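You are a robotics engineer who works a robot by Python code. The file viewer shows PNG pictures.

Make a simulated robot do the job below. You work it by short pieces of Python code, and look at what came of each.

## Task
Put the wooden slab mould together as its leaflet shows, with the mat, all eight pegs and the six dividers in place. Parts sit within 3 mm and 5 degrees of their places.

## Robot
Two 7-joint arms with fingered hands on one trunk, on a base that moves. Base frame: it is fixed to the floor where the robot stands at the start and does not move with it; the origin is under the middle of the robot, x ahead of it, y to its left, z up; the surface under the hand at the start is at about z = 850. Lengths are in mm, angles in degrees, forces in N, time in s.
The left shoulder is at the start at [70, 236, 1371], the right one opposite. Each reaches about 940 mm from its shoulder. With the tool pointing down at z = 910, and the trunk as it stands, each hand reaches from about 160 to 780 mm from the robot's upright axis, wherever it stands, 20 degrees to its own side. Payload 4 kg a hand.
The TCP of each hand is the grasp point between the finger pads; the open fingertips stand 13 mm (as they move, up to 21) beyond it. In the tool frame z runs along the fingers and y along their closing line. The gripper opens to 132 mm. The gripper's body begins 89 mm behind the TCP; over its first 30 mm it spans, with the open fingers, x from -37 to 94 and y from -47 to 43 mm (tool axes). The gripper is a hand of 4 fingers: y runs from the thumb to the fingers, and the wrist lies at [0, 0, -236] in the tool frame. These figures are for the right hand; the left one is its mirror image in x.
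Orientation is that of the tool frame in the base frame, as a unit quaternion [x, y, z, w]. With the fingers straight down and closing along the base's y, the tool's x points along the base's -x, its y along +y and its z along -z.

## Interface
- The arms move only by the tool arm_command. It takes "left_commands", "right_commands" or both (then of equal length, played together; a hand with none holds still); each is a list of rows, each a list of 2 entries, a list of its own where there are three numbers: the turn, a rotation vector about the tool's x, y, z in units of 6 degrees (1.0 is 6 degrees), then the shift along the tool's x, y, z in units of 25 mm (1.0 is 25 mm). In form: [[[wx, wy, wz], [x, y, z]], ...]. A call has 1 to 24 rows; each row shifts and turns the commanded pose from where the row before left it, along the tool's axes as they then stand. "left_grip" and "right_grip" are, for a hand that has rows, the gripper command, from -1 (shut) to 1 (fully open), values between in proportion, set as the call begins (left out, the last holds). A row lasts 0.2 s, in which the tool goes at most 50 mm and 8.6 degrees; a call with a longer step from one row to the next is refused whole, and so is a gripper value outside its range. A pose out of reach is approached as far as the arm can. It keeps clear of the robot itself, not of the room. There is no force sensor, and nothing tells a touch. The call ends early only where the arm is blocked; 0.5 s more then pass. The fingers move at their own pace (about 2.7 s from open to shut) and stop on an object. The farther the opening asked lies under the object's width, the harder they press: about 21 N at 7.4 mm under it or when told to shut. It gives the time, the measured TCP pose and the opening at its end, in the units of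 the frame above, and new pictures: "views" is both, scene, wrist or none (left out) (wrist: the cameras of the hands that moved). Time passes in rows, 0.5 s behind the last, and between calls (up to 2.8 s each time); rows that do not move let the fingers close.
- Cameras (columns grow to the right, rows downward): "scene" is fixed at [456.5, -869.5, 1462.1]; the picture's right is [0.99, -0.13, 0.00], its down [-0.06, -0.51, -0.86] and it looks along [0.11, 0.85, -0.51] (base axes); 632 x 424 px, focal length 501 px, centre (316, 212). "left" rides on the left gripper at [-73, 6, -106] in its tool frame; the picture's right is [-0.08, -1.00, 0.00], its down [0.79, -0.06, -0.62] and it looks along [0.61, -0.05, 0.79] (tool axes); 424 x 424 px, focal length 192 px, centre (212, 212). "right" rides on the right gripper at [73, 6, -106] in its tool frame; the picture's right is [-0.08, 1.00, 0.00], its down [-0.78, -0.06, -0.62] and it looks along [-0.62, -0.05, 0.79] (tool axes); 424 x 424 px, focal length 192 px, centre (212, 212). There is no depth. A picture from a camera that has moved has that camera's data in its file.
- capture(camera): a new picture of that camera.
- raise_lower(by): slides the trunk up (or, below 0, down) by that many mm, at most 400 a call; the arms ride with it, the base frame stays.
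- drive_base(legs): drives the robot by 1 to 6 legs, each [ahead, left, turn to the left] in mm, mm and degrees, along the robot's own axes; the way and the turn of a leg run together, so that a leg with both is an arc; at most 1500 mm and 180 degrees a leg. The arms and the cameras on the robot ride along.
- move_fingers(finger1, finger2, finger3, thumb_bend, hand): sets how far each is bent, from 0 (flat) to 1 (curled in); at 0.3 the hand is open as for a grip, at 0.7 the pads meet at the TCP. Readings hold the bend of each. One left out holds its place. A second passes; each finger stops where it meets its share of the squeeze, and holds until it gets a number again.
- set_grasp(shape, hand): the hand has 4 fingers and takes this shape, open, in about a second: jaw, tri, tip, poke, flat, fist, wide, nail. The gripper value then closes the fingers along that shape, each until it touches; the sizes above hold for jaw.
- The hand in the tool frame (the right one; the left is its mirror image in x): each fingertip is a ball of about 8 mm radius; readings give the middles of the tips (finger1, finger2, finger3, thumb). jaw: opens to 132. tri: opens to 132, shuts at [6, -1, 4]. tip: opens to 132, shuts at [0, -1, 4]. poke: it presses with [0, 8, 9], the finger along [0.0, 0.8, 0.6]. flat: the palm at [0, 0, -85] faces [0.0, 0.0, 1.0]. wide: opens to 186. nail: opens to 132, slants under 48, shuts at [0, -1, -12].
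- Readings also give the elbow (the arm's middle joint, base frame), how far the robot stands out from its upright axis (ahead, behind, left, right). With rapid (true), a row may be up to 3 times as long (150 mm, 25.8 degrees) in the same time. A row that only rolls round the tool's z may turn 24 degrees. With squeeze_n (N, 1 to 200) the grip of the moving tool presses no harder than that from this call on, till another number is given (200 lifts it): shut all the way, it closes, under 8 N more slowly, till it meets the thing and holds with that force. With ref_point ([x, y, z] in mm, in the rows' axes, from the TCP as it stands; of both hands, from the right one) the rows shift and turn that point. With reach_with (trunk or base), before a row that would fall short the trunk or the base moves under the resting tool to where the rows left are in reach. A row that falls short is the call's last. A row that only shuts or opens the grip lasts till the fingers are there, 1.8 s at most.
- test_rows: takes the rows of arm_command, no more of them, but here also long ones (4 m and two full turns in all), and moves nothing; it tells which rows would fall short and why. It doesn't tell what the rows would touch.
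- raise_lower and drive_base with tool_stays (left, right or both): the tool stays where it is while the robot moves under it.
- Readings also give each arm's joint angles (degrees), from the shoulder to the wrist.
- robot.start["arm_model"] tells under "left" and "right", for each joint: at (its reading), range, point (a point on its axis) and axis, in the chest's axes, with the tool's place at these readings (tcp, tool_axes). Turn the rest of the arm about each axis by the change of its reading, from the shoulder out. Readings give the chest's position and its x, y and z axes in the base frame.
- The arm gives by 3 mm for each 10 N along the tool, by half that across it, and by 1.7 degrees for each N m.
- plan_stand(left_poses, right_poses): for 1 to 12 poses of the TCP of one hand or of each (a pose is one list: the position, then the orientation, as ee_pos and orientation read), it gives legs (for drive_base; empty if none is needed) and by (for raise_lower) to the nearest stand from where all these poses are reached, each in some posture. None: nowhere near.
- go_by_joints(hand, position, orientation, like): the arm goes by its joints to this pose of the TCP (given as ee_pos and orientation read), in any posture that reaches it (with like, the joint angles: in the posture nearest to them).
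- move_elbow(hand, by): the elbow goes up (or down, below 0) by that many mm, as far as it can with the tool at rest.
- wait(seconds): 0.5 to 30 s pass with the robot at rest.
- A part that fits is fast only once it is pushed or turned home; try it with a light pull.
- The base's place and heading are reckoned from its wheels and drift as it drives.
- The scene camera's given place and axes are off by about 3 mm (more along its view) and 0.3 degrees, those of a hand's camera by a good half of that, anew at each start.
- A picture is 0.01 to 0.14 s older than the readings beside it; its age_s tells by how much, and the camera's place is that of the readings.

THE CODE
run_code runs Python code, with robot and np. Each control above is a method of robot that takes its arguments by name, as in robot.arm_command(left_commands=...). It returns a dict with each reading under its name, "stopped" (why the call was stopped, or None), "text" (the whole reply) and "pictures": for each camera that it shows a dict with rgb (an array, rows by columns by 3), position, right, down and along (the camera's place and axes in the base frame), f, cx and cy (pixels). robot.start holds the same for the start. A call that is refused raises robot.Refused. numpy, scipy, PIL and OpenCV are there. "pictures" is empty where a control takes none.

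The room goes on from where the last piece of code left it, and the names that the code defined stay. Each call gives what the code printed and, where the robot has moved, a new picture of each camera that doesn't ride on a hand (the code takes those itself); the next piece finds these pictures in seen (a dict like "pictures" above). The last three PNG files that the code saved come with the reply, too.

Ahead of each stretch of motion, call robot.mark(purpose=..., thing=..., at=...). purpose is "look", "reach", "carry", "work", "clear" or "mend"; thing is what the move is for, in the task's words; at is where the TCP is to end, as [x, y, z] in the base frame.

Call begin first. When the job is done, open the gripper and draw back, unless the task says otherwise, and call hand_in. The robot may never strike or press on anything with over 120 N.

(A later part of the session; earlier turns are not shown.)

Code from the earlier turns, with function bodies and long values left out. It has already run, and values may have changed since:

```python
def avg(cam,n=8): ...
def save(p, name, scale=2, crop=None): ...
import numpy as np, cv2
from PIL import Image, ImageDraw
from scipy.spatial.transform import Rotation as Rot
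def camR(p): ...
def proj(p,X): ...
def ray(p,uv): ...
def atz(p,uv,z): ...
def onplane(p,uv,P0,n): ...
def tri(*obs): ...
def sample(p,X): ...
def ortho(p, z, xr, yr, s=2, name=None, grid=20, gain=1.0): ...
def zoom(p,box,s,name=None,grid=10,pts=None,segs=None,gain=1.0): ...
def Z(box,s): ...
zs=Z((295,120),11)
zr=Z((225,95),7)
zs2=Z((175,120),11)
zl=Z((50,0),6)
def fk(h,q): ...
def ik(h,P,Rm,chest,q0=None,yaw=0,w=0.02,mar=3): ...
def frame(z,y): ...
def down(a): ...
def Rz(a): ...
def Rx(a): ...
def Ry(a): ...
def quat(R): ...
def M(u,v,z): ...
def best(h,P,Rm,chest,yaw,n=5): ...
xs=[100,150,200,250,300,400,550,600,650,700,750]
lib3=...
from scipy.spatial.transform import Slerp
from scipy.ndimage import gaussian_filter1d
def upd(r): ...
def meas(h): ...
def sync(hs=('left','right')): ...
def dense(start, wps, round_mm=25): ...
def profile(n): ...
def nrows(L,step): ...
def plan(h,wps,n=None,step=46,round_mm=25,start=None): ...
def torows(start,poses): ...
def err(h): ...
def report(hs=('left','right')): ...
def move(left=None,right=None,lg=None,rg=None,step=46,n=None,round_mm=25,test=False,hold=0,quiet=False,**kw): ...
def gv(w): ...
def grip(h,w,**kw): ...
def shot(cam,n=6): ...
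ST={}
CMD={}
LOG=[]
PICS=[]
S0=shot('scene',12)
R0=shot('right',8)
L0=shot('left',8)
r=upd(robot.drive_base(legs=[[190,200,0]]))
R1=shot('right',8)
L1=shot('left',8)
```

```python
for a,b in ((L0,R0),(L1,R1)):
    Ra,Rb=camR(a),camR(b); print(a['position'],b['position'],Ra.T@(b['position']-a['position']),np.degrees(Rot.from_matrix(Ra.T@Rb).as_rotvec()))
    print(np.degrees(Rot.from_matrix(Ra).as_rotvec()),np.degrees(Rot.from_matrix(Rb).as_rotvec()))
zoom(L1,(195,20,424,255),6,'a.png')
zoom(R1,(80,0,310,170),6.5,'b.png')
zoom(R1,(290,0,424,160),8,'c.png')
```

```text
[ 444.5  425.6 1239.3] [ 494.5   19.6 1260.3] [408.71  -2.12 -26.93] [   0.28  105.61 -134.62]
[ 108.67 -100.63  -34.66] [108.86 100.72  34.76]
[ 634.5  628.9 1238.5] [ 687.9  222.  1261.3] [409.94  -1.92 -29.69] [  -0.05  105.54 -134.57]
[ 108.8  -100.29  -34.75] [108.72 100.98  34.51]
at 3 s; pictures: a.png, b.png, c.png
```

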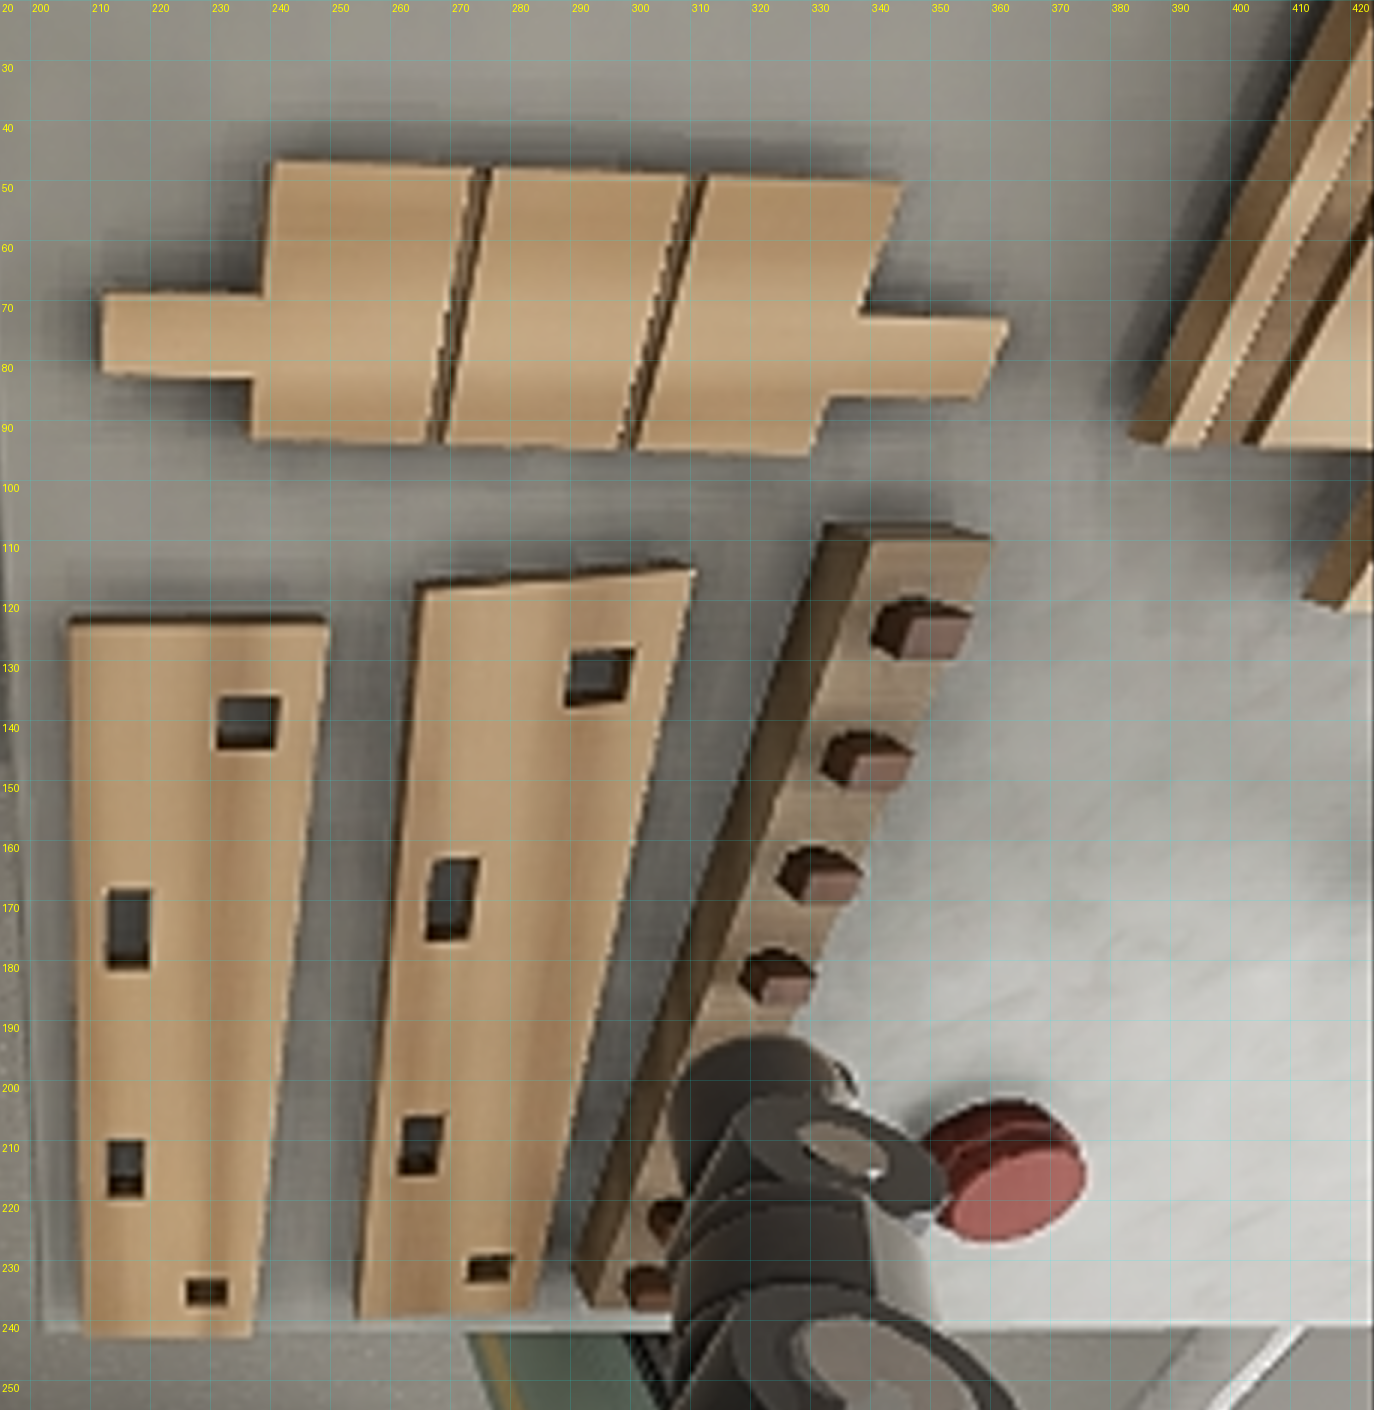

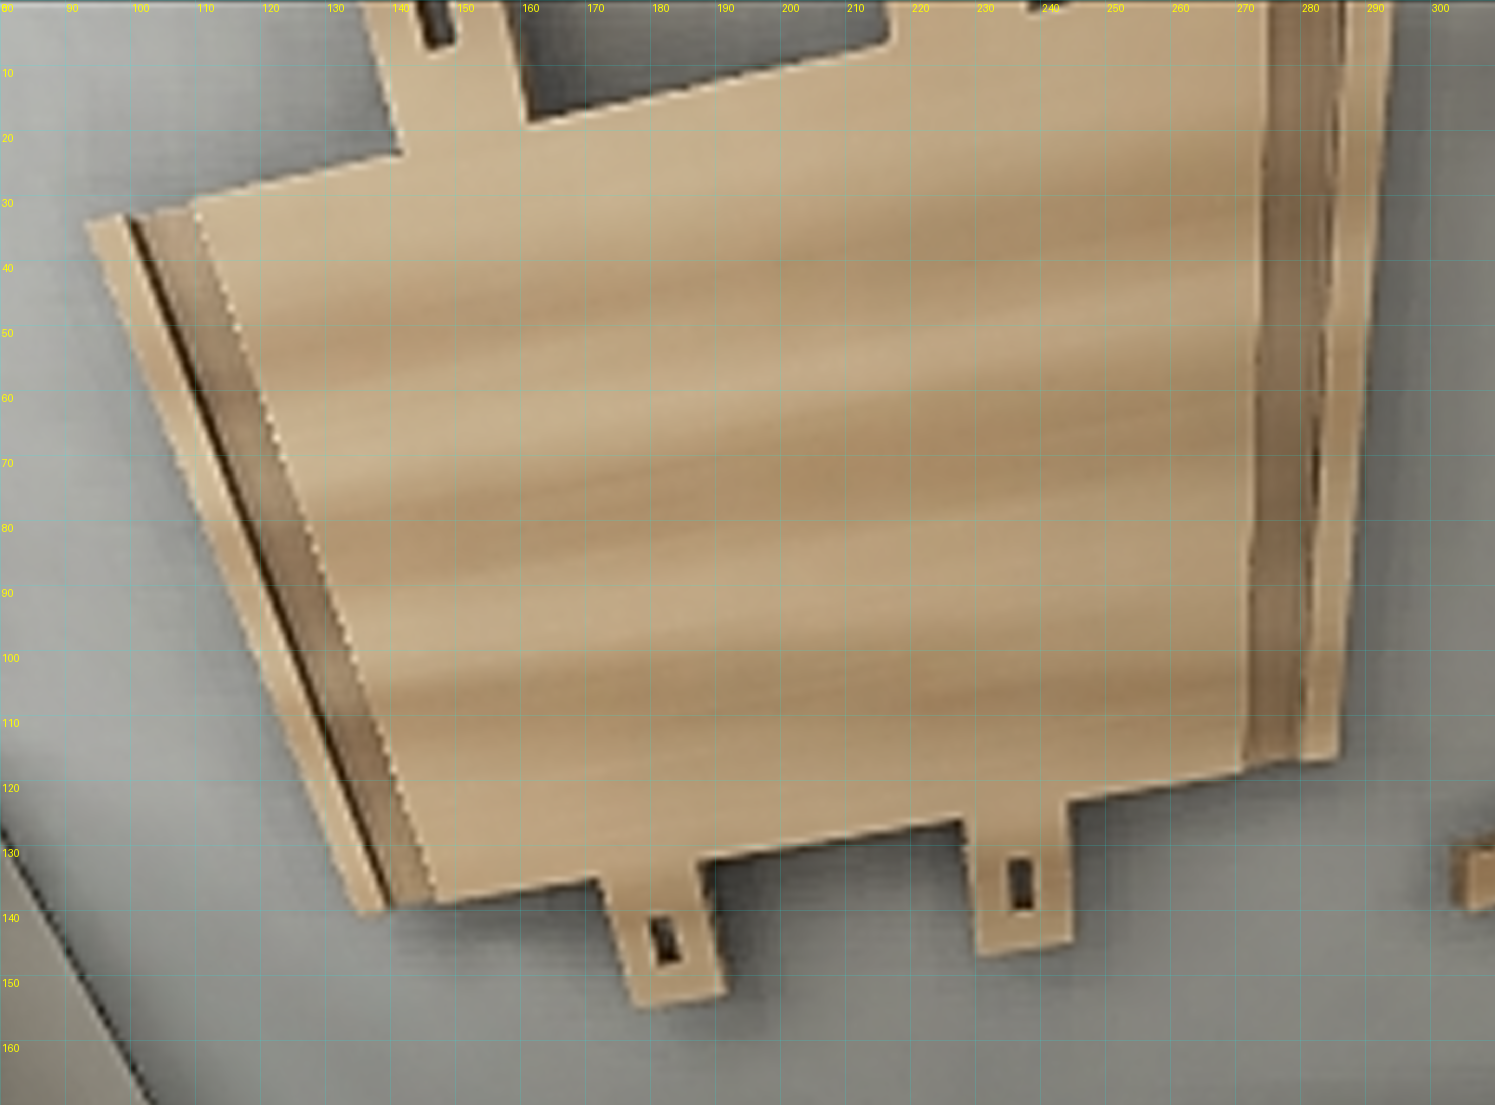

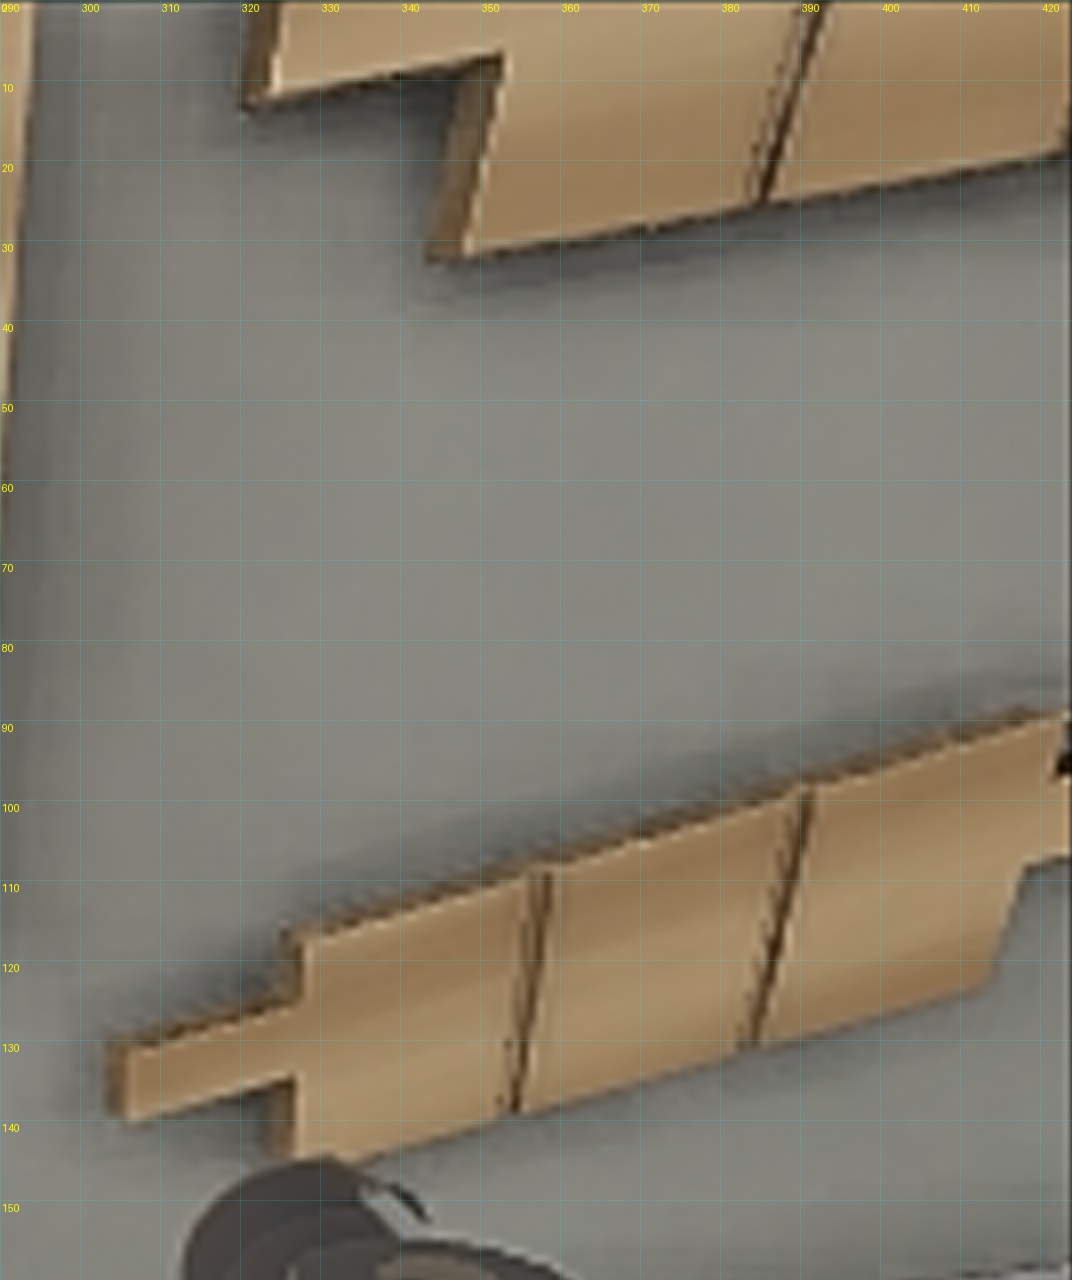

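```python
lib4=r'''
from scipy.ndimage import map_coordinates
ND=80
def skew(v): 
    o=np.zeros(v.shape[:-1]+(3,3)); o[...,0,1]=-v[...,2]; o[...,0,2]=v[...,1]; o[...,1,0]=v[...,2]; o[...,1,2]=-v[...,0]; o[...,2,0]=-v[...,1]; o[...,2,1]=v[...,0]; return o
def dim(name,val=None,sig=3.):
    if name not in DI:
        DI[name]=len(DI)+1; DV[DI[name]]=val; D0[DI[name]]=val; DS[DI[name]]=sig
    e=np.zeros(ND); e[DI[name]]=1; return e
def dv(name): return DV[DI[name]]
def setdim(name,val,sig=None):
    DV[DI[name]]=D0[DI[name]]=val
    if sig is not None: DS[DI[name]]=sig
def cst(x):
    e=np.zeros(ND); e[0]=x; return e
class Model:
    def __init__(s,add,sub=()):
        f=lambda b:[[cst(c) if np.isscalar(c) else c for c in ax] for ax in b]
        s.add=[f(b) for b in add]; s.sub=[f(b) for b in sub]; s.build()
    def build(s):
        G=[]
        for a in range(3):
            u={}
            for b in s.add+s.sub:
                for c in b[a]: u.setdefault(round(float(c@DV),4),c)
            G.append(np.array([u[k] for k in sorted(u)]))
        g=[x@DV for x in G]; mid=[(x[1:]+x[:-1])/2 for x in g]
        occ=np.zeros([len(m) for m in mid],bool)
        for val,bs in ((True,s.add),(False,s.sub)):
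            for b in bs:
                m=[(mid[a]>min(b[a][0]@DV,b[a][1]@DV))&(mid[a]<max(b[a][0]@DV,b[a][1]@DV)) for a in range(3)]
                occ[np.ix_(*m)]=val
        s.G=G; O=np.pad(occ,1); s.edges=[]
        for a in range(3):
            b,c=[x for x in range(3) if x!=a]; Ot=O.transpose(a,b,c)
            for j in range(len(g[b])):
                for k in range(len(g[c])):
                    q=Ot[:,j:j+2,k:k+2].reshape(-1,4); code=q@[1,2,4,8]; n=q.sum(1); code=np.where((n==1)|(n==3),code,0)
                    i=1
                    while i<len(code)-1:
                        if code[i]:
                            e=i
                            while code[e+1]==code[i]: e+=1
                            A=np.zeros((3,ND)); A[b]=G[b][j]; A[c]=G[c][k]; B=A.copy(); A[a]=G[a][i-1]; B[a]=G[a][e]
                            s.edges.append((A,B,int(n[i]))); i=e
                        i+=1
        o=occ.copy(); s.boxes=[]
        for i,j,k in np.argwhere(occ):
            if not o[i,j,k]: continue
            i2,j2,k2=i+1,j+1,k+1
            while k2<o.shape[2] and occ[i:i2,j:j2,k2].all(): k2+=1
            while j2<o.shape[1] and occ[i:i2,j2,k:k2].all(): j2+=1
            while i2<o.shape[0] and occ[i2,j:j2,k:k2].all(): i2+=1
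            o[i:i2,j:j2,k:k2]=False
            s.boxes.append(np.array([[G[0][i],G[1][j],G[2][k]],[G[0][i2],G[1][j2],G[2][k2]]]))
        s.boxes=np.array(s.boxes)
def node(name,parent,P,R,sig,model=None):
    # sig: 6 prior sigmas (mm, deg) in the parent's axes; 0 = fixed
    N[name]=dict(parent=parent,P=np.array(P,float),R=np.array(R,float),P0=np.array(P,float),R0=np.array(R,float),sig=np.array(sig,float),model=model); return N[name]
def chain(n):
    c=[]
    while n: c.append(n); n=N[n]['parent']
    return c
def world(n):
    P=np.zeros(3); R=np.eye(3)
    for k in chain(n): P=N[k]['R']@P+N[k]['P']; R=N[k]['R']@R
    return P,R
def mul(A,B): return A[0]+A[1]@B[0],A[1]@B[1]
def inv(A): return -A[1].T@A[0],A[1].T
def pr(T): return np.r_[T[0],Rot.from_matrix(T[1]).as_euler('ZYX',degrees=True)]
def pchain(p,n):
    # chain of (node) with hand aliases resolved for picture p
    c=[]
    while n:
        n=p['alias'].get(n,n); c.append(n); n=N[n]['parent']
    return c
def pworld(p,n):
    P=np.zeros(3); R=np.eye(3)
    for k in pchain(p,n): P=N[k]['R']@P+N[k]['P']; R=N[k]['R']@R
    return P,R
def setcam(p):
    P,R=pworld(p,'cam_'+p['cam']); p['position']=P; p['right'],p['down'],p['along']=R.T
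def register(p,objs=(),frame=None):
    p['alias']={}; p['objs']=list(objs)
    for h in ('left','right'):
        st=p['st']; key='%s@%.2f'%(h,st['t'])
        if key not in N:
            nd=node(key,frame,st[h+'_ee_pos'],Rot.from_quat(st[h+'_orientation']).as_matrix(),[1,1,1,.15,.15,.15]); nd['nobs']=1
        nd=N[key]
        if p['cam']==h and nd['nobs']==1:
            P2,R2=mul(p['raw'],inv(MNOM[h])); nd['P0']=(nd['P0']+P2)/2
            nd['R0']=nd['R0']@Rot.from_rotvec(Rot.from_matrix(nd['R0'].T@R2).as_rotvec()/2).as_matrix()
            nd['P']=nd['P0'].copy(); nd['R']=nd['R0'].copy(); nd['sig']=nd['sig']/1.41; nd['nobs']=2
        p['alias'][h]=key
    setcam(p); return p
def fingerballs(p):
    out=[]
    for h in ('left','right'):
        P,R=pworld(p,h)
        for t in p['st'][h+'_fingertips']:
            t=np.array(t,float); sg=1 if t[1]>-1 else -1
            b=np.array([t[0],sg*30,-90.]); d=t-b; L=np.linalg.norm(d); o=np.array([0,d[2],-d[1]])/L*sg
            for k in np.linspace(0,1,14):
                out.append(np.r_[P+R@(b+d*k+o*4*k*(1-k)*(FBULGE if L<104 else 9)),9+7*min(1,(1-k)*4)])
        for z in (-125,-150,-190,-240): out.append(np.r_[P+R@[0,0,z],44])
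    return np.array(out)
FBULGE=15
def visible(p,Xw):
    C=p['position']; vis=np.ones(len(Xw),bool)
    for o in p['objs']:
        P,R=pworld(p,o); c=R.T@(C-P); X=(Xw-P)@R; d=X-c; L=np.linalg.norm(d,axis=1)
        B=N[o]['model'].boxes@DV; lo=B[:,0]+0.03; hi=B[:,1]-0.03
        d=np.where(abs(d)<1e-9,1e-9,d)
        t1=(lo[None]-c)/d[:,None]; t2=(hi[None]-c)/d[:,None]
        tn=np.minimum(t1,t2).max(2); tf=np.maximum(t1,t2).min(2)
        vis&=~((tn<tf)&(tf>0)&(tn<1-0.02/L[:,None])).any(1)
    balls=fingerballs(p)
    if len(OCC): balls=np.vstack([balls,OCC])
    d=Xw-C; L=np.linalg.norm(d,axis=1); d=d/L[:,None]; b=balls[:,:3]-C
    t=d@b.T; dist2=(b**2).sum(1)[None]-t**2
    vis&=~((dist2<balls[:,3]**2)&(t>0)&(t<L[:,None]+balls[:,3]*0.5)).any(1)
    return vis
def samples(p,sp=2.0):
    out=[]; Rc=camR(p); h,w=p['rgb'].shape[:2]; eid=0
    for o in p['objs']:
        P,R=pworld(p,o)
        for A,B,ty in N[o]['model'].edges:
            eid+=1; a=R@(A@DV)+P; b=R@(B@DV)+P; za=(a-p['position'])@Rc[:,2]; zb=(b-p['position'])@Rc[:,2]
            if max(za,zb)<20: continue
            k0=0 if za>=20 else (20-za)/(zb-za); k1=1 if zb>=20 else (20-za)/(zb-za)
            a2=a+(b-a)*k0; b2=a+(b-a)*k1; za,zb=max(za,20),max(zb,20)
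            ua,ub=proj(p,a2),proj(p,b2); L=np.linalg.norm(ub-ua)
            if L<1.5: continue
            n=max(1,int(L/sp)); s=(np.arange(n)+.5)/n; uv=ua+(ub-ua)*s[:,None]
            k=s/zb/((1-s)/za+s/zb); k=k0+(k1-k0)*k
            ok=(uv[:,0]>2)&(uv[:,0]<w-2)&(uv[:,1]>2)&(uv[:,1]<h-2)
            if p['cam']!='scene': ok&=uv[:,1]<322
            t=(ub-ua)/L
            for kk,u,ss in zip(k[ok],uv[ok],s[ok]): out.append((o,A+(B-A)*kk,a+(b-a)*kk,u,t,eid,ty,min(ss,1-ss)*L))
    if not out: return []
    vis=visible(p,np.array([x[2] for x in out]))
    return [x for x,v in zip(out,vis) if v]
def match(p,rad=3.0,use=None,gmin=5.):
    S=samples(p)
    if not S: p['m']=[]; return
    U=np.array([x[3] for x in S]); T=np.array([x[4] for x in S]); E=np.array([x[5] for x in S]); Nn=np.c_[-T[:,1],T[:,0]]
    d=U[None]-U[:,None]; dn=(d*Nn[:,None]).sum(2); dt=(d*T[:,None]).sum(2)
    near=(E[None]!=E[:,None])&(abs(dt)<1.3)&(abs(T@T.T)>0.7)&(abs(dn)>0.35)
    gap=np.where(near,abs(dn),99).min(1)
    off=np.arange(-rad-1,rad+1.01,0.25); prof=0
    if 'sm' not in p: p['sm']=cv2.GaussianBlur(p['rgb'].astype(np.float32),(0,0),0.55)
    for a in (-.7,0,.7):
        q=U[:,None]+Nn[:,None]*off[None,:,None]+T[:,None]*a-0.5
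        prof=prof+cv2.remap(p['sm'],q[...,0].astype(np.float32),q[...,1].astype(np.float32),cv2.INTER_CUBIC,borderMode=cv2.BORDER_REPLICATE)/3
    g=prof[:,4:]-prof[:,:-4]; gm=g.mean(2,keepdims=True); G=np.sqrt((gm[...,0])**2+2.0*((g-gm)**2).sum(2)); o2=off[2:-2]
    m=[]
    for i,x in enumerate(S):
        if use is not None and x[0] not in use: continue
        if gap[i]<2.2 or x[7]<1.0: continue
        gi=G[i]; r=min(rad,gap[i]/2+0.3)
        pk=np.where((gi[1:-1]>=gi[:-2])&(gi[1:-1]>gi[2:])&(abs(o2[1:-1])<=r)&(gi[1:-1]>gmin))[0]+1
        if not len(pk): continue
        j=pk[np.argmax(gi[pk]*np.exp(-(o2[pk]/rad)**2))]
        den=gi[j-1]-2*gi[j]+gi[j+1]; o=o2[j]+0.25*0.5*(gi[j-1]-gi[j+1])/den
        wt=min(1,gi[j]/25)*(0.5 if gap[i]<3.5 else 1)*(0.5 if x[6]==3 else 1)
        m.append((x[0],x[1],U[i]+Nn[i]*o,Nn[i],wt))
    p['m']=m
def lin(p,o,A,idx,nv,dimidx):
    # pixel positions and their Jacobian for model points A (n,3,ND) of object o in picture p
    X=A@DV; up=pchain(p,o); dn=pchain(p,'cam_'+p['cam'])
    while up and dn and up[-1]==dn[-1]: up.pop(); dn.pop()
    J=np.zeros((len(X),3,nv))
    if dimidx: J[:,:,list(dimidx.values())]=A[:,:,list(dimidx.keys())]
    for k in up:
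        nd=N[k]; Y=X@nd['R'].T; J=nd['R']@J
        if k in idx: i=idx[k]; J[:,:,i:i+3]+=np.eye(3); J[:,:,i+3:i+6]+=-skew(Y)*np.pi/180
        X=Y+nd['P']
    for k in dn[::-1]:
        nd=N[k]; Y=X-nd['P']
        if k in idx: i=idx[k]; J[:,:,i:i+3]-=np.eye(3); J[:,:,i+3:i+6]+=skew(Y)*np.pi/180
        J=nd['R'].T@J; X=Y@nd['R']
    f=p['f']; uv=np.c_[p['cx']+f*X[:,0]/X[:,2],p['cy']+f*X[:,1]/X[:,2]]
    Pj=np.zeros((len(X),2,3)); Pj[:,0,0]=Pj[:,1,1]=f/X[:,2]; Pj[:,0,2]=-f*X[:,0]/X[:,2]**2; Pj[:,1,2]=-f*X[:,1]/X[:,2]**2
    return uv,Pj@J
def fit(pics,free=None,dims=(),rads=(4,3,2,1.5),use=None,sig=0.6,show=True,its=3):
    if free is None:
        free=[]
        for p in pics:
            for o in p['objs']+['cam_'+p['cam']]:
                free+=[k for k in pchain(p,o) if k not in free]
    free=[k for k in dict.fromkeys(free) if N[k]['sig'].any()]
    idx={k:6*i for i,k in enumerate(free)}; nv=6*len(free)
    if dims=='all': dims=[d for d in DI if DS[DI[d]]>0]
    dimidx={DI[d]:nv+i for i,d in enumerate(dims)}; nv+=len(dims)
    for rad in rads:
        for p in pics:
            setcam(p)
            if rad: match(p,rad,use)
            else: p['m']=[]
        for it in range(its):
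            Hs=np.zeros((nv,nv)); g=np.zeros(nv)
            for p in pics:
                rs=[]
                mm=list(p['m'])
                for o,Xm,uv in p.get('pts',[]):
                    A=np.array([cst(c) if np.isscalar(c) else c for c in Xm])
                    mm+=[(o,A,np.array(uv,float),np.array(n_,float),1.0 if rad else -1.0) for n_ in ((1,0),(0,1))]
                for o in set(x[0] for x in mm):
                    m=[x for x in mm if x[0]==o]; uv,J=lin(p,o,np.array([x[1] for x in m]),idx,nv,dimidx)
                    Nn=np.array([x[3] for x in m]); r=((uv-np.array([x[2] for x in m]))*Nn).sum(1); Jn=(J*Nn[:,:,None]).sum(1)
                    w0=np.array([x[4] for x in m]); c=max(0.35,rad/4)
                    w=np.where(w0<0,1,w0/(1+(r/c)**2))/sig**2
                    Hs+=Jn.T@(Jn*w[:,None]); g+=Jn.T@(r*w); rs+=list(r)
                p['res']=np.array(rs)
            for k,i in idx.items():
                nd=N[k]; r=np.r_[nd['P']-nd['P0'],np.degrees(Rot.from_matrix(nd['R']@nd['R0'].T).as_rotvec())]; w=1/np.maximum(nd['sig'],1e-4)**2
                Hs[range(i,i+6),range(i,i+6)]+=w; g[i:i+6]+=w*r
            for j,i in dimidx.items(): Hs[i,i]+=1/DS[j]**2; g[i]+=(DV[j]-D0[j])/DS[j]**2
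            dx=-np.linalg.solve(Hs,g)
            for k,i in idx.items(): N[k]['P']=N[k]['P']+dx[i:i+3]; N[k]['R']=Rot.from_rotvec(np.radians(dx[i+3:i+6])).as_matrix()@N[k]['R']
            for j,i in dimidx.items(): DV[j]+=dx[i]
    for p in pics: setcam(p)
    Cv=np.linalg.inv(Hs); sd=np.sqrt(np.diag(Cv))
    for k,i in idx.items(): N[k]['sd']=sd[i:i+6]
    if show:
        print('pics',[(p['id'],p['cam'][0],len(p['res']),round(float(np.median(abs(p['res']))),2) if len(p['res']) else None) for p in pics])
        for k,i in idx.items():
            if show=='obj' and N[k]['model'] is None: continue
            nd=N[k]; print('%-14s'%k,pr((nd['P'],nd['R'])),'d',np.r_[nd['P']-nd['P0'],np.degrees(Rot.from_matrix(nd['R']@nd['R0'].T).as_rotvec())],'sd',sd[i:i+6])
        if dims: print(' '.join('%s=%.2f(%.2f)'%(d,dv(d),sd[dimidx[DI[d]]]) for d in dims))
def overlay(p,name,box=None,s=3,gain=1.0):
    setcam(p); box=box or (0,0,p['rgb'].shape[1],p['rgb'].shape[0] if p['cam']=='scene' else 340)
    im=zoom(p,box,s,grid=0,gain=gain); d=ImageDraw.Draw(im)
    for x in samples(p,sp=max(1.0,6/s)):
        q=(x[3]-box[:2])*s; d.ellipse([q[0]-.8,q[1]-.8,q[0]+.8,q[1]+.8],fill=(255,0,0))
    if name: im.save(name)
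    return im
'''
open('lib4.py','w').write(lib4); exec(lib4)
DI={}; DV=np.zeros(ND); DV[0]=1; D0=DV.copy(); DS=np.zeros(ND); N={}; OCC=np.zeros((0,4))
W=dim('W',155); t=dim('t',14,1.5); tb=dim('tb',14.5,1.5); Lb=dim('Lb',280); zt=dim('zt',26,2); Li=dim('Li',233); gw=dim('gw',15,1.5); gd=dim('gd',4,1.5)
vt=dim('vt',54); tw=dim('tw',30,1.5); tl=dim('tl',40,2); h0=dim('h0',13.5,1.5); h1=dim('h1',27.5,1.5); hw=dim('hw',6.5,1)
He=dim('He',57); c0=dim('c0',27); c1=dim('c1',45); sa=dim('sa',26.5,2); sw=dim('sw',5,1); sdp=dim('sdp',5,1.5); tle=dim('tle',40,2); We=dim('We',154.5)
Ls=dim('Ls',315); Hs_=dim('Hs',78); ba=dim('ba',54); bw=dim('bw',32,1.5); b0=dim('b0',10,2); b1=dim('b1',27,2); ea=dim('ea',124); ew=dim('ew',16.5,1.5); e0=dim('e0',46); e1=dim('e1',66)
SG=(1,-1)
def mkmodels():
    global BASE,END,SIDE
    BASE=Model([[(-W/2,W/2),(-Lb/2,Lb/2),(zt-tb,zt)]]+[[(-W/2-tl,W/2+tl),(s*vt-tw/2,s*vt+tw/2),(zt-tb,zt)] for s in SG],
      [[(-200,200),(s*Li/2,s*(Li/2+gw)),(zt-gd,100)] for s in SG]+[[(a*(W/2+h0),a*(W/2+h1)),(s*vt-hw/2,s*vt+hw/2),(-10,100)] for s in SG for a in SG])
    END=Model([[(-We/2,We/2),(-t/2,t/2),(0,He)],[(-We/2-tle,We/2+tle),(-t/2,t/2),(c0,c1)]],
      [[(s*sa-sw/2,s*sa+sw/2),(t/2-sdp,20),(-10,100)] for s in SG]+[[(a*(W/2+h0),a*(W/2+h1)),(-hw/2,hw/2),(-10,100)] for a in SG])
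    SIDE=Model([[(-Ls/2,Ls/2),(-t/2,t/2),(0,Hs_)]],[[(s*ba-bw/2,s*ba+bw/2),(-20,20),(b0,b1)] for s in SG]+[[(s*ea-ew/2,s*ea+ew/2),(-20,20),(e0,e1)] for s in SG])
mkmodels()
Rm=lambda v:Rot.from_rotvec(np.radians(v)).as_matrix()
MNOM={'left':(np.array([-73.4,5.8,-105.5]),Rm([-29.03,31.3,-90.57])),'right':(np.array([73.4,5.8,-105.5]),Rm([-29.03,-31.3,90.57]))}
node('left',None,[0,0,0],np.eye(3),[0]*6); node('right',None,[0,0,0],np.eye(3),[0]*6)
node('old',None,[0,0,0],np.eye(3),[4,4,0,0,0,.5])
for h in MNOM: node('cam_'+h,h,*MNOM[h],[1.5,1.5,2,.17,.17,.17])
node('cam_scene','old',*S0['raw'],[2.5,4,3,.25,.25,.25])
node('table',None,[0,0,858],np.eye(3),[0,0,6,0,0,0])
FLAT=[10,10,0,0,0,3]
def lying(P,hd):
    # board lying with +b up and its top edge (+c) toward heading hd
    c=Rz(hd)@[1,0,0]; b=np.array([0,0,1.]); return np.array(P,float),np.array([np.cross(b,c),b,c]).T
node('base','table',[702,197,0],Rz(4.9),FLAT,BASE)
node('end1','table',*lying([659,500,7],183),FLAT,END); node('end2','table',*lying([824,518,7],193),FLAT,END)
node('sideB','table',*lying([408,500,7],279),FLAT,SIDE); node('sideA','table',*lying([391,614,7],275),FLAT,SIDE)
T0=['base','end1','end2','sideA','sideB']
for p in (S0,L0,R0): register(p,T0,'old')
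for p in (L1,R1): register(p,T0)
z1=Z((195,20),6); z2=Z((80,0),6.5); z3=Z((290,0),8)
L1['pts']=[('end1',(We/2,t/2,0),z1(274,161)),('end1',(-We/2,t/2,0),z1(902,184)),('end1',(We/2,t/2,He),z1(251,438)),('end1',(-We/2,t/2,He),z1(808,456)),
 ('sideA',(Ls/2,t/2,0),z1(70,627)),('sideA',(Ls/2,t/2,Hs_),z1(329,626)),('sideA',(-Ls/2,t/2,0),z1(82,1337)),('sideB',(Ls/2,t/2,0),z1(422,592)),('sideB',(Ls/2,t/2,Hs_),z1(695,569)),('sideB',(-Ls/2,t/2,0),z1(359,1319)),('base',(-W/2,Lb/2,zt),z1(1164,447))]
L0['pts']=[('sideA',(-Ls/2,t/2,0),zl(430,1066)),('sideA',(-Ls/2,t/2,Hs_),zl(652,1063)),('sideB',(-Ls/2,t/2,0),zl(783,1040)),('sideB',(-Ls/2,t/2,Hs_),zl(1007,1022)),('sideA',(ba,t/2,(b0+b1)/2),zl(254,300)),('sideB',(ba,t/2,(b0+b1)/2),zl(703,235))]
R1['pts']=[('base',(-W/2,-Lb/2,zt),z2(84,220)),('base',(W/2,-Lb/2,zt),z2(361,914)),('base',(W/2,Lb/2,zt),z2(1339,757)),('end1',(-We/2,t/2,0),z3(463,255)),('end2',(-We/2,t/2,He),z3(304,942)),('end2',(We/2,t/2,0),z3(992,988))]
R0['pts']=[('base',(-W/2,-Lb/2,zt),zr(52,392)),('base',(W/2,-Lb/2,zt),zr(92,812)),('base',(-W/2,Lb/2,zt),zr(1129,224))]
S0['pts']=[('base',(-W/2,-Lb/2,zt),zs(561,1102)),('base',(W/2,-Lb/2,zt),zs(1311,1013)),('base',(-W/2,Lb/2,zt),zs(265,485)),('sideA',(-Ls/2,t/2,0),zs2(86,200)),('sideB',(-Ls/2,t/2,Hs_),zs2(144,515)),('end2',(-We/2,t/2,0),zs(1047,309))]
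print(N['end1']['R'],N['sideA']['R'])
```

```text
[[ 0.05  0.   -1.  ]
 [-1.    0.   -0.05]
 [ 0.    1.    0.  ]] [[ 1.    0.    0.09]
 [ 0.09  0.   -1.  ]
 [-0.    1.    0.  ]]
at 3 s; pictures: none, as the robot has not moved
```

```python
for p in (L1,R1,S0):
    p['pts']=[(o,(-X[0],X[1],X[2]) if o.startswith('end') else X,uv) for o,X,uv in p['pts']]
OCC=np.array([[508,124,z,33] for z in (875,900,925,950)]+[[x,366+(x-307)*0.088,z,20] for x in range(295,590,18) for z in (872,890)],float)
PP=[S0,L0,R0,L1,R1]
fit(PP,rads=(0,),its=6,show=False)
fit(PP,dims='all',rads=(3,2,1.5,1.5))
overlay(L1,'a.png',(195,20,424,255),6); overlay(R1,'b.png',(80,0,424,170),4.5); overlay(S0,'c.png',(175,120,425,235),6)
```

```text
pics [(0, 's', 510, 0.12), (2, 'l', 667, 0.09), (1, 'r', 441, 0.15), (5, 'l', 798, 0.11), (4, 'r', 729, 0.1)]
base           [707.5  200.42  -0.     4.52  -0.     0.  ] d [ 5.5   3.42 -0.    0.    0.   -0.38] sd [1.24 1.28 0.   0.   0.   0.12]
table          [  0.     0.   853.81   0.     0.     0.  ] d [ 0.    0.   -4.19  0.    0.    0.  ] sd [0.   0.   1.71 0.   0.   0.  ]
end1           [660.89 507.37   7.   -86.62  -0.    90.  ] d [ 1.89  7.37  0.   -0.    0.    0.38] sd [1.23 1.26 0.   0.   0.   0.12]
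end2           [824.24 524.29   7.   -77.1    0.    90.  ] d [ 0.24  6.29 -0.    0.   -0.   -0.1 ] sd [1.37 1.39 0.   0.   0.   0.17]
sideA          [389.96 614.67   7.     5.04   0.    90.  ] d [-1.04  0.67 -0.    0.    0.    0.04] sd [1.51 1.46 0.   0.   0.   0.14]
sideB          [410.   499.05   7.     9.07  -0.    90.  ] d [ 2.   -0.95  0.    0.   -0.    0.07] sd [1.41 1.34 0.   0.   0.   0.14]
cam_scene      [ 456.48 -864.86 1460.37   -7.26    0.09 -120.97] d [-0.02  4.64 -1.73 -0.29  0.12 -0.03] sd [1.99 2.85 1.99 0.06 0.06 0.1 ]
old            [ 1.12 -0.2  -0.    0.03  0.   -0.  ] d [ 1.12 -0.2  -0.   -0.    0.    0.03] sd [1.19 1.41 0.   0.   0.   0.09]
cam_left       [ -74.05    4.48 -105.51  -94.5     0.1   -38.01] d [-0.65 -1.32 -0.01  0.12 -0.16 -0.09] sd [1.19 1.27 1.38 0.1  0.11 0.11]
left@0.00      [ 371.28  419.31 1134.32 -179.97   -0.01 -179.87] d [-0.12  0.01 -0.29  0.03  0.01  0.01] sd [0.65 0.64 0.58 0.09 0.09 0.09]
cam_right      [  74.24    6.08 -106.71   94.45    0.11  -38.19] d [ 0.84  0.28 -1.21 -0.07 -0.04  0.03] sd [1.14 1.16 1.41 0.09 0.11 0.11]
right@0.00     [ 568.71   12.96 1154.84  179.92   -0.08 -179.93] d [ 0.16 -0.17  0.06 -0.01 -0.03 -0.01] sd [0.64 0.64 0.58 0.08 0.09 0.09]
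left@2.50      [ 561.05  622.63 1133.24 -179.67   -0.06 -179.81] d [ 0.27 -0.31  0.29 -0.06 -0.07  0.02] sd [0.65 0.64 0.59 0.09 0.09 0.09]
right@2.50     [ 760.61  216.85 1155.34 -179.82   -0.26 -179.83] d [-0.35  0.23  0.1   0.03  0.01 -0.  ] sd [0.64 0.64 0.56 0.08 0.09 0.09]
W=156.39(0.46) t=13.39(0.29) tb=14.28(0.21) Lb=289.07(0.83) zt=25.97(0.29) Li=237.69(0.70) gw=16.02(0.21) gd=5.58(0.49) vt=54.47(0.19) tw=29.57(0.24) tl=40.51(0.26) h0=13.82(0.34) h1=28.21(0.60) hw=6.66(0.54) He=58.21(0.22) c0=26.77(0.15) c1=44.22(0.23) sa=26.95(0.41) sw=5.01(0.68) sdp=4.81(1.47) tle=40.88(0.25) We=156.68(0.56) Ls=312.21(0.95) Hs=78.86(0.25) ba=54.69(0.25) bw=31.66(0.38) b0=10.80(0.19) b1=27.07(0.17) ea=127.17(0.43) ew=16.67(0.41) e0=46.52(0.37) e1=65.86(0.43)
at 3 s; pictures: a.png, b.png, c.png
```

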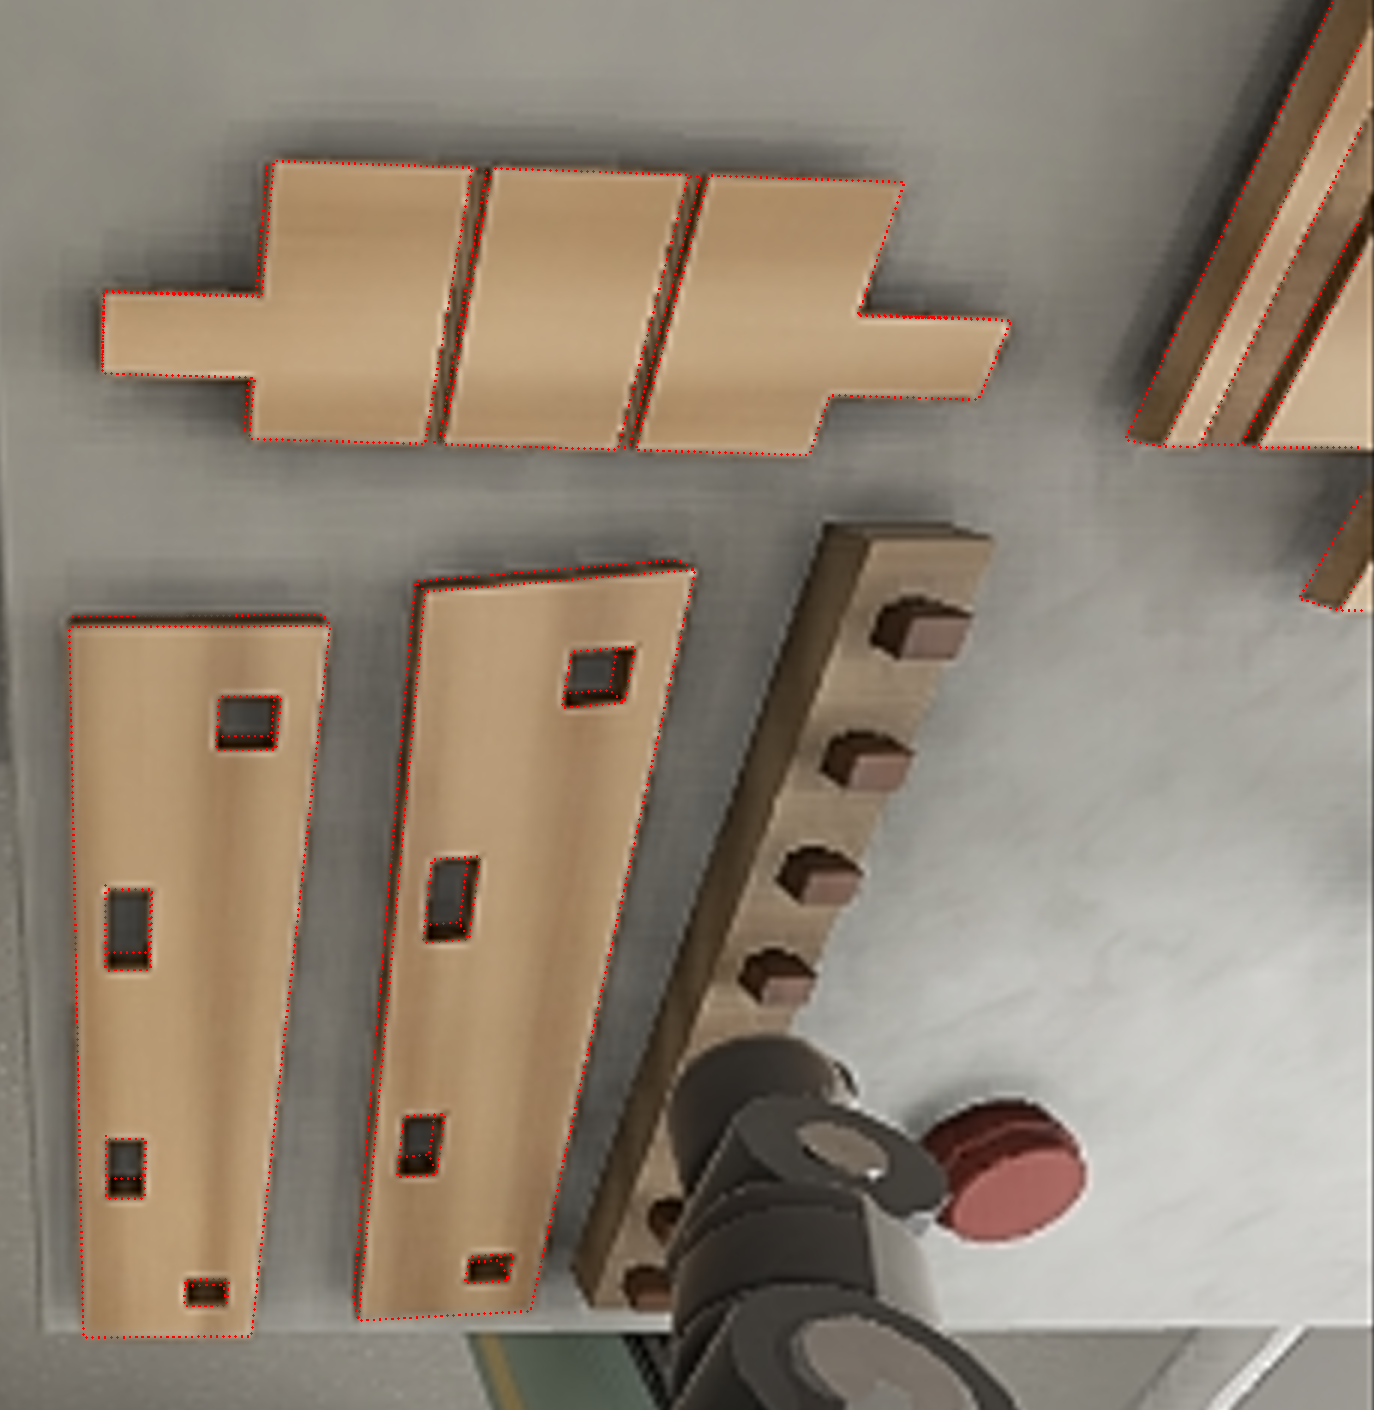

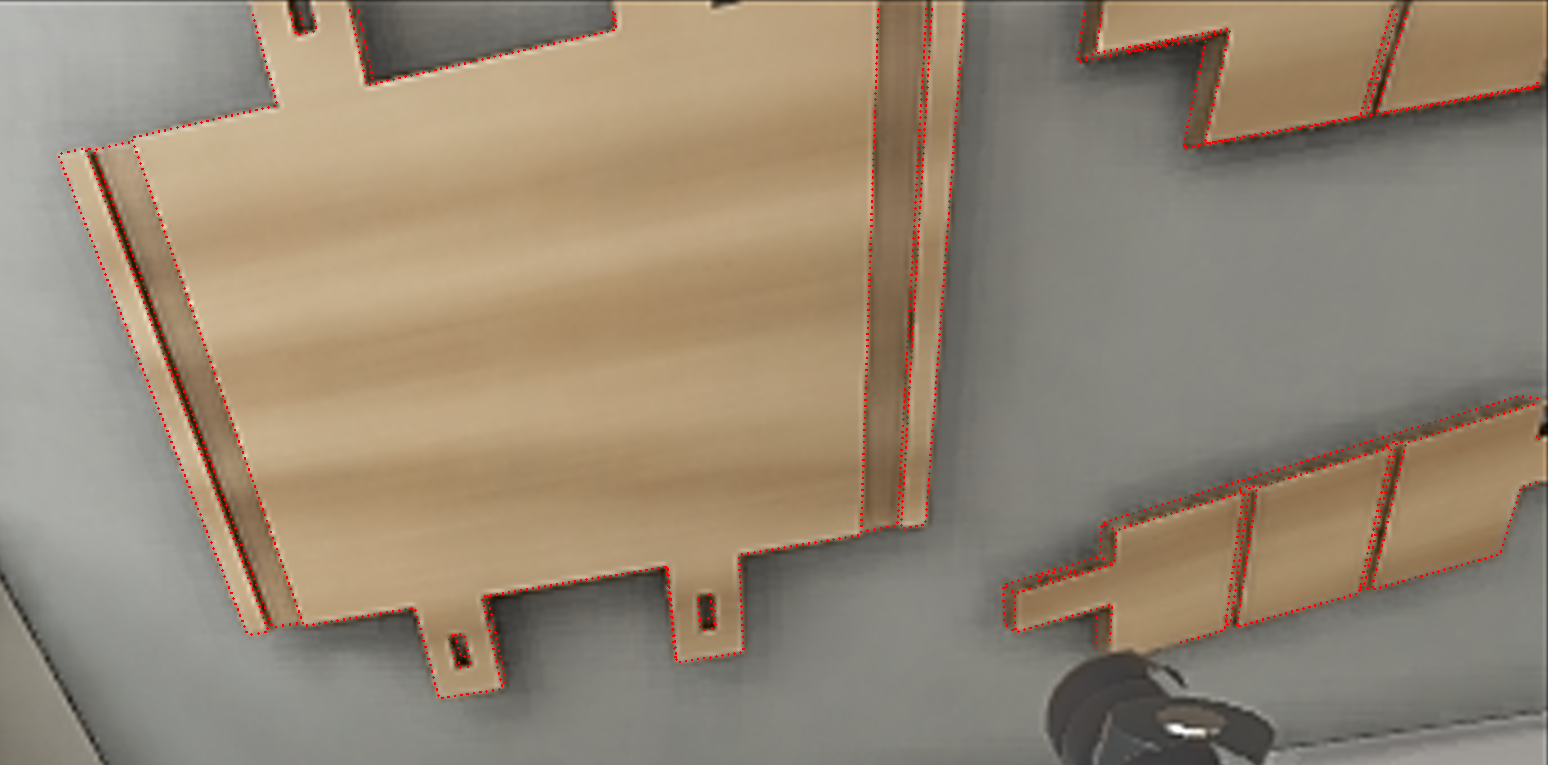

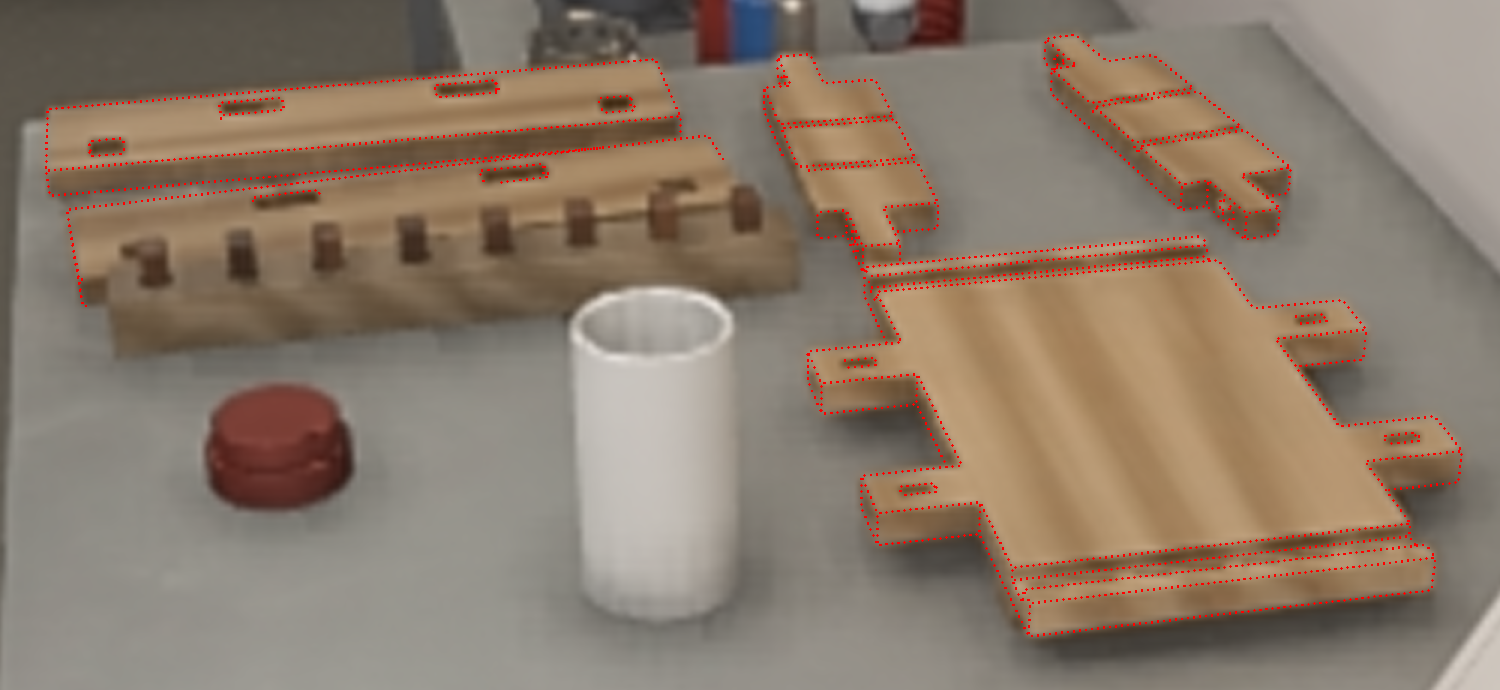

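```python
for d in DI:
    D0[DI[d]]=DV[DI[d]]; DS[DI[d]]=6 if dv(d)>20 else 1.5
setdim('t',14,0.3); setdim('sw',5,0.5); setdim('sdp',5,0.7)
for k in T0: N[k]['P0']=N[k]['P'].copy(); N[k]['R0']=N[k]['R'].copy()
fit(PP,dims='all',rads=(1.5,1.5),show='obj'); print(N['table']['P'])
def flatgrasp(o,a,H,up=0):
    return mul(world(o),(np.array([a,15.3+up,H/2+1]),frame([0,-1,0],[0,0,1])))
G=flatgrasp('end1',-45,dv('He'),55); print(pr(G))
wp=[(G[0]+[0,0,60],G[1]),G]
move(left=wp,test=True)
robot.mark(purpose='reach',thing='first end board',at=flatgrasp('end1',-45,dv('He'))[0].round().tolist())
move(left=wp,lg=gv(80))
print(ST['left_fingertips'],ST['chest position'])
L2=register(shot('left'),T0); PP.append(L2)
fit(PP,dims='all',rads=(4,2,1.5))
overlay(L2,'a.png')
```

```text
pics [(0, 's', 502, 0.12), (2, 'l', 675, 0.09), (1, 'r', 446, 0.16), (5, 'l', 798, 0.11), (4, 'r', 728, 0.1)]
base           [707.79 199.9   -0.     4.51  -0.     0.  ] d [ 0.28 -0.52  0.   -0.   -0.   -0.01] sd [1.24 1.29 0.   0.   0.   0.12]
end1           [660.98 508.32   7.   -86.63  -0.    90.  ] d [ 0.09  0.95  0.   -0.    0.   -0.01] sd [1.23 1.28 0.   0.   0.   0.12]
end2           [825.09 525.32   7.   -77.09   0.    90.  ] d [ 0.85  1.03 -0.    0.   -0.    0.02] sd [1.38 1.4  0.   0.   0.   0.17]
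sideA          [388.92 616.06   7.     5.03   0.    90.  ] d [-1.04  1.4  -0.    0.    0.   -0.01] sd [1.55 1.5  0.   0.   0.   0.14]
sideB          [409.05 499.95   7.     9.06  -0.    90.  ] d [-0.96  0.9   0.    0.   -0.   -0.01] sd [1.45 1.35 0.   0.   0.   0.14]
W=157.20(0.51) t=13.74(0.21) tb=14.32(0.21) Lb=290.62(0.91) zt=26.10(0.29) Li=238.95(0.77) gw=16.11(0.20) gd=5.80(0.47) vt=54.77(0.21) tw=29.73(0.25) tl=40.71(0.27) h0=13.87(0.34) h1=28.53(0.63) hw=6.74(0.58) He=58.45(0.23) c0=26.90(0.15) c1=44.40(0.24) sa=27.05(0.37) sw=4.99(0.44) sdp=4.96(0.70) tle=41.03(0.26) We=157.33(0.59) Ls=313.44(1.04) Hs=79.17(0.27) ba=54.91(0.26) bw=31.77(0.38) b0=10.82(0.19) b1=27.20(0.18) ea=127.72(0.46) ew=16.77(0.40) e0=46.70(0.38) e1=66.14(0.44)
[ -0.     0.   851.95]
[628.16 551.46 929.25 -86.63  -0.   180.  ]
15 rows: every row is in reach
left fingertips at the last pose, as now bent (base frame): [[551.0, 569.0, 927.0], [552.0, 546.0, 927.0], [554.0, 523.0, 927.0], [702.0, 554.0, 928.0]]
left pos [627.4 550.9 932.5] err [-0.76 -0.56  3.25] rot [-0.08 -0.08  0.03] w 80.1 q [-64, 130, 27, 114, -45, -1, -32]
[[-23.2, 48.1, 6.5], [-0.1, 48.6, 5.9], [22.9, 48.1, 5.8], [-0.7, -49.4, 4.9]] [196.3, 204.5, 1370.0]
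pics [(0, 's', 515, 0.13), (2, 'l', 689, 0.1), (1, 'r', 450, 0.16), (5, 'l', 783, 0.13), (4, 'r', 731, 0.11), (6, 'l', 1001, 0.14)]
base           [707.52 200.51  -0.     4.5    0.    -0.  ] d [ 0.02  0.09 -0.   -0.    0.   -0.02] sd [0.9  1.05 0.   0.   0.   0.11]
table          [ -0.     0.   851.05   0.     0.     0.  ] d [-0.    0.   -6.95  0.    0.    0.  ] sd [0.   0.   1.56 0.   0.   0.  ]
end1           [660.49 509.43   7.   -86.67   0.    90.  ] d [-0.41  2.06 -0.    0.    0.   -0.05] sd [0.66 0.66 0.   0.   0.   0.11]
end2           [825.28 526.08   7.   -77.06   0.    90.  ] d [1.04 1.79 0.   0.   0.   0.05] sd [0.81 0.77 0.   0.   0.   0.13]
sideA          [387.96 617.26   7.     4.94   0.    90.  ] d [-2.    2.59  0.    0.   -0.   -0.1 ] sd [0.89 0.8  0.   0.   0.   0.12]
sideB          [408.14 500.99   7.     9.07  -0.    90.  ] d [-1.86  1.94 -0.    0.    0.   -0.  ] sd [0.86 0.77 0.   0.   0.   0.13]
cam_scene      [ 456.76 -871.55 1460.59   -7.25    0.1  -120.91] d [ 0.26 -2.05 -1.51 -0.23  0.13 -0.01] sd [1.97 2.69 1.96 0.06 0.05 0.09]
old            [-0.59 -1.55 -0.   -0.01  0.   -0.  ] d [-0.59 -1.55 -0.   -0.    0.   -0.01] sd [1.15 1.35 0.   0.   0.   0.09]
cam_left       [ -74.84    6.24 -104.87  -94.5    -0.07  -38.19] d [-1.44  0.44  0.63 -0.03  0.03 -0.08] sd [0.65 0.67 1.36 0.08 0.08 0.11]
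left@0.00      [ 371.39  419.76 1133.99 -179.93   -0.01 -179.86] d [-0.01  0.47 -0.62  0.01  0.01  0.05] sd [0.65 0.64 0.54 0.09 0.09 0.09]
cam_right      [  74.28    6.4  -107.58   94.45    0.08  -38.16] d [ 0.88  0.6  -2.08 -0.05  0.    0.03] sd [0.95 1.03 1.39 0.09 0.1  0.11]
right@0.00     [ 568.52   12.67 1154.96  179.92   -0.08 -179.96] d [-0.03 -0.45  0.17  0.02 -0.03 -0.01] sd [0.64 0.63 0.57 0.08 0.09 0.09]
left@2.50      [ 561.14  622.4  1132.97 -179.72   -0.08 -179.81] d [ 0.37 -0.54  0.02 -0.06 -0.05 -0.03] sd [0.63 0.62 0.51 0.09 0.08 0.07]
right@2.50     [ 760.79  217.2  1155.32 -179.83   -0.28 -179.79] d [-0.17  0.59  0.09 -0.01  0.03 -0.01] sd [0.63 0.63 0.56 0.08 0.09 0.08]
left@6.70      [ 627.22  550.5   932.56  -86.53   -0.09 -179.9 ] d [-0.16 -0.04  0.52 -0.08  0.05  0.02] sd [0.66 0.66 0.54 0.08 0.08 0.07]
W=157.97(0.41) t=14.06(0.13) tb=14.41(0.16) Lb=292.02(0.74) zt=25.77(0.23) Li=240.16(0.63) gw=16.16(0.20) gd=5.92(0.45) vt=55.03(0.18) tw=29.88(0.24) tl=40.86(0.24) h0=13.97(0.34) h1=28.68(0.60) hw=6.87(0.46) He=58.54(0.16) c0=26.90(0.10) c1=44.57(0.14) sa=28.56(0.34) sw=4.50(0.41) sdp=4.76(0.65) tle=41.14(0.23) We=156.71(0.43) Ls=314.37(0.77) Hs=79.24(0.21) ba=54.98(0.22) bw=31.94(0.36) b0=10.82(0.19) b1=27.24(0.17) ea=128.09(0.34) ew=16.91(0.19) e0=46.76(0.35) e1=67.24(0.38)
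at 7 s; pictures: scene, a.png
```

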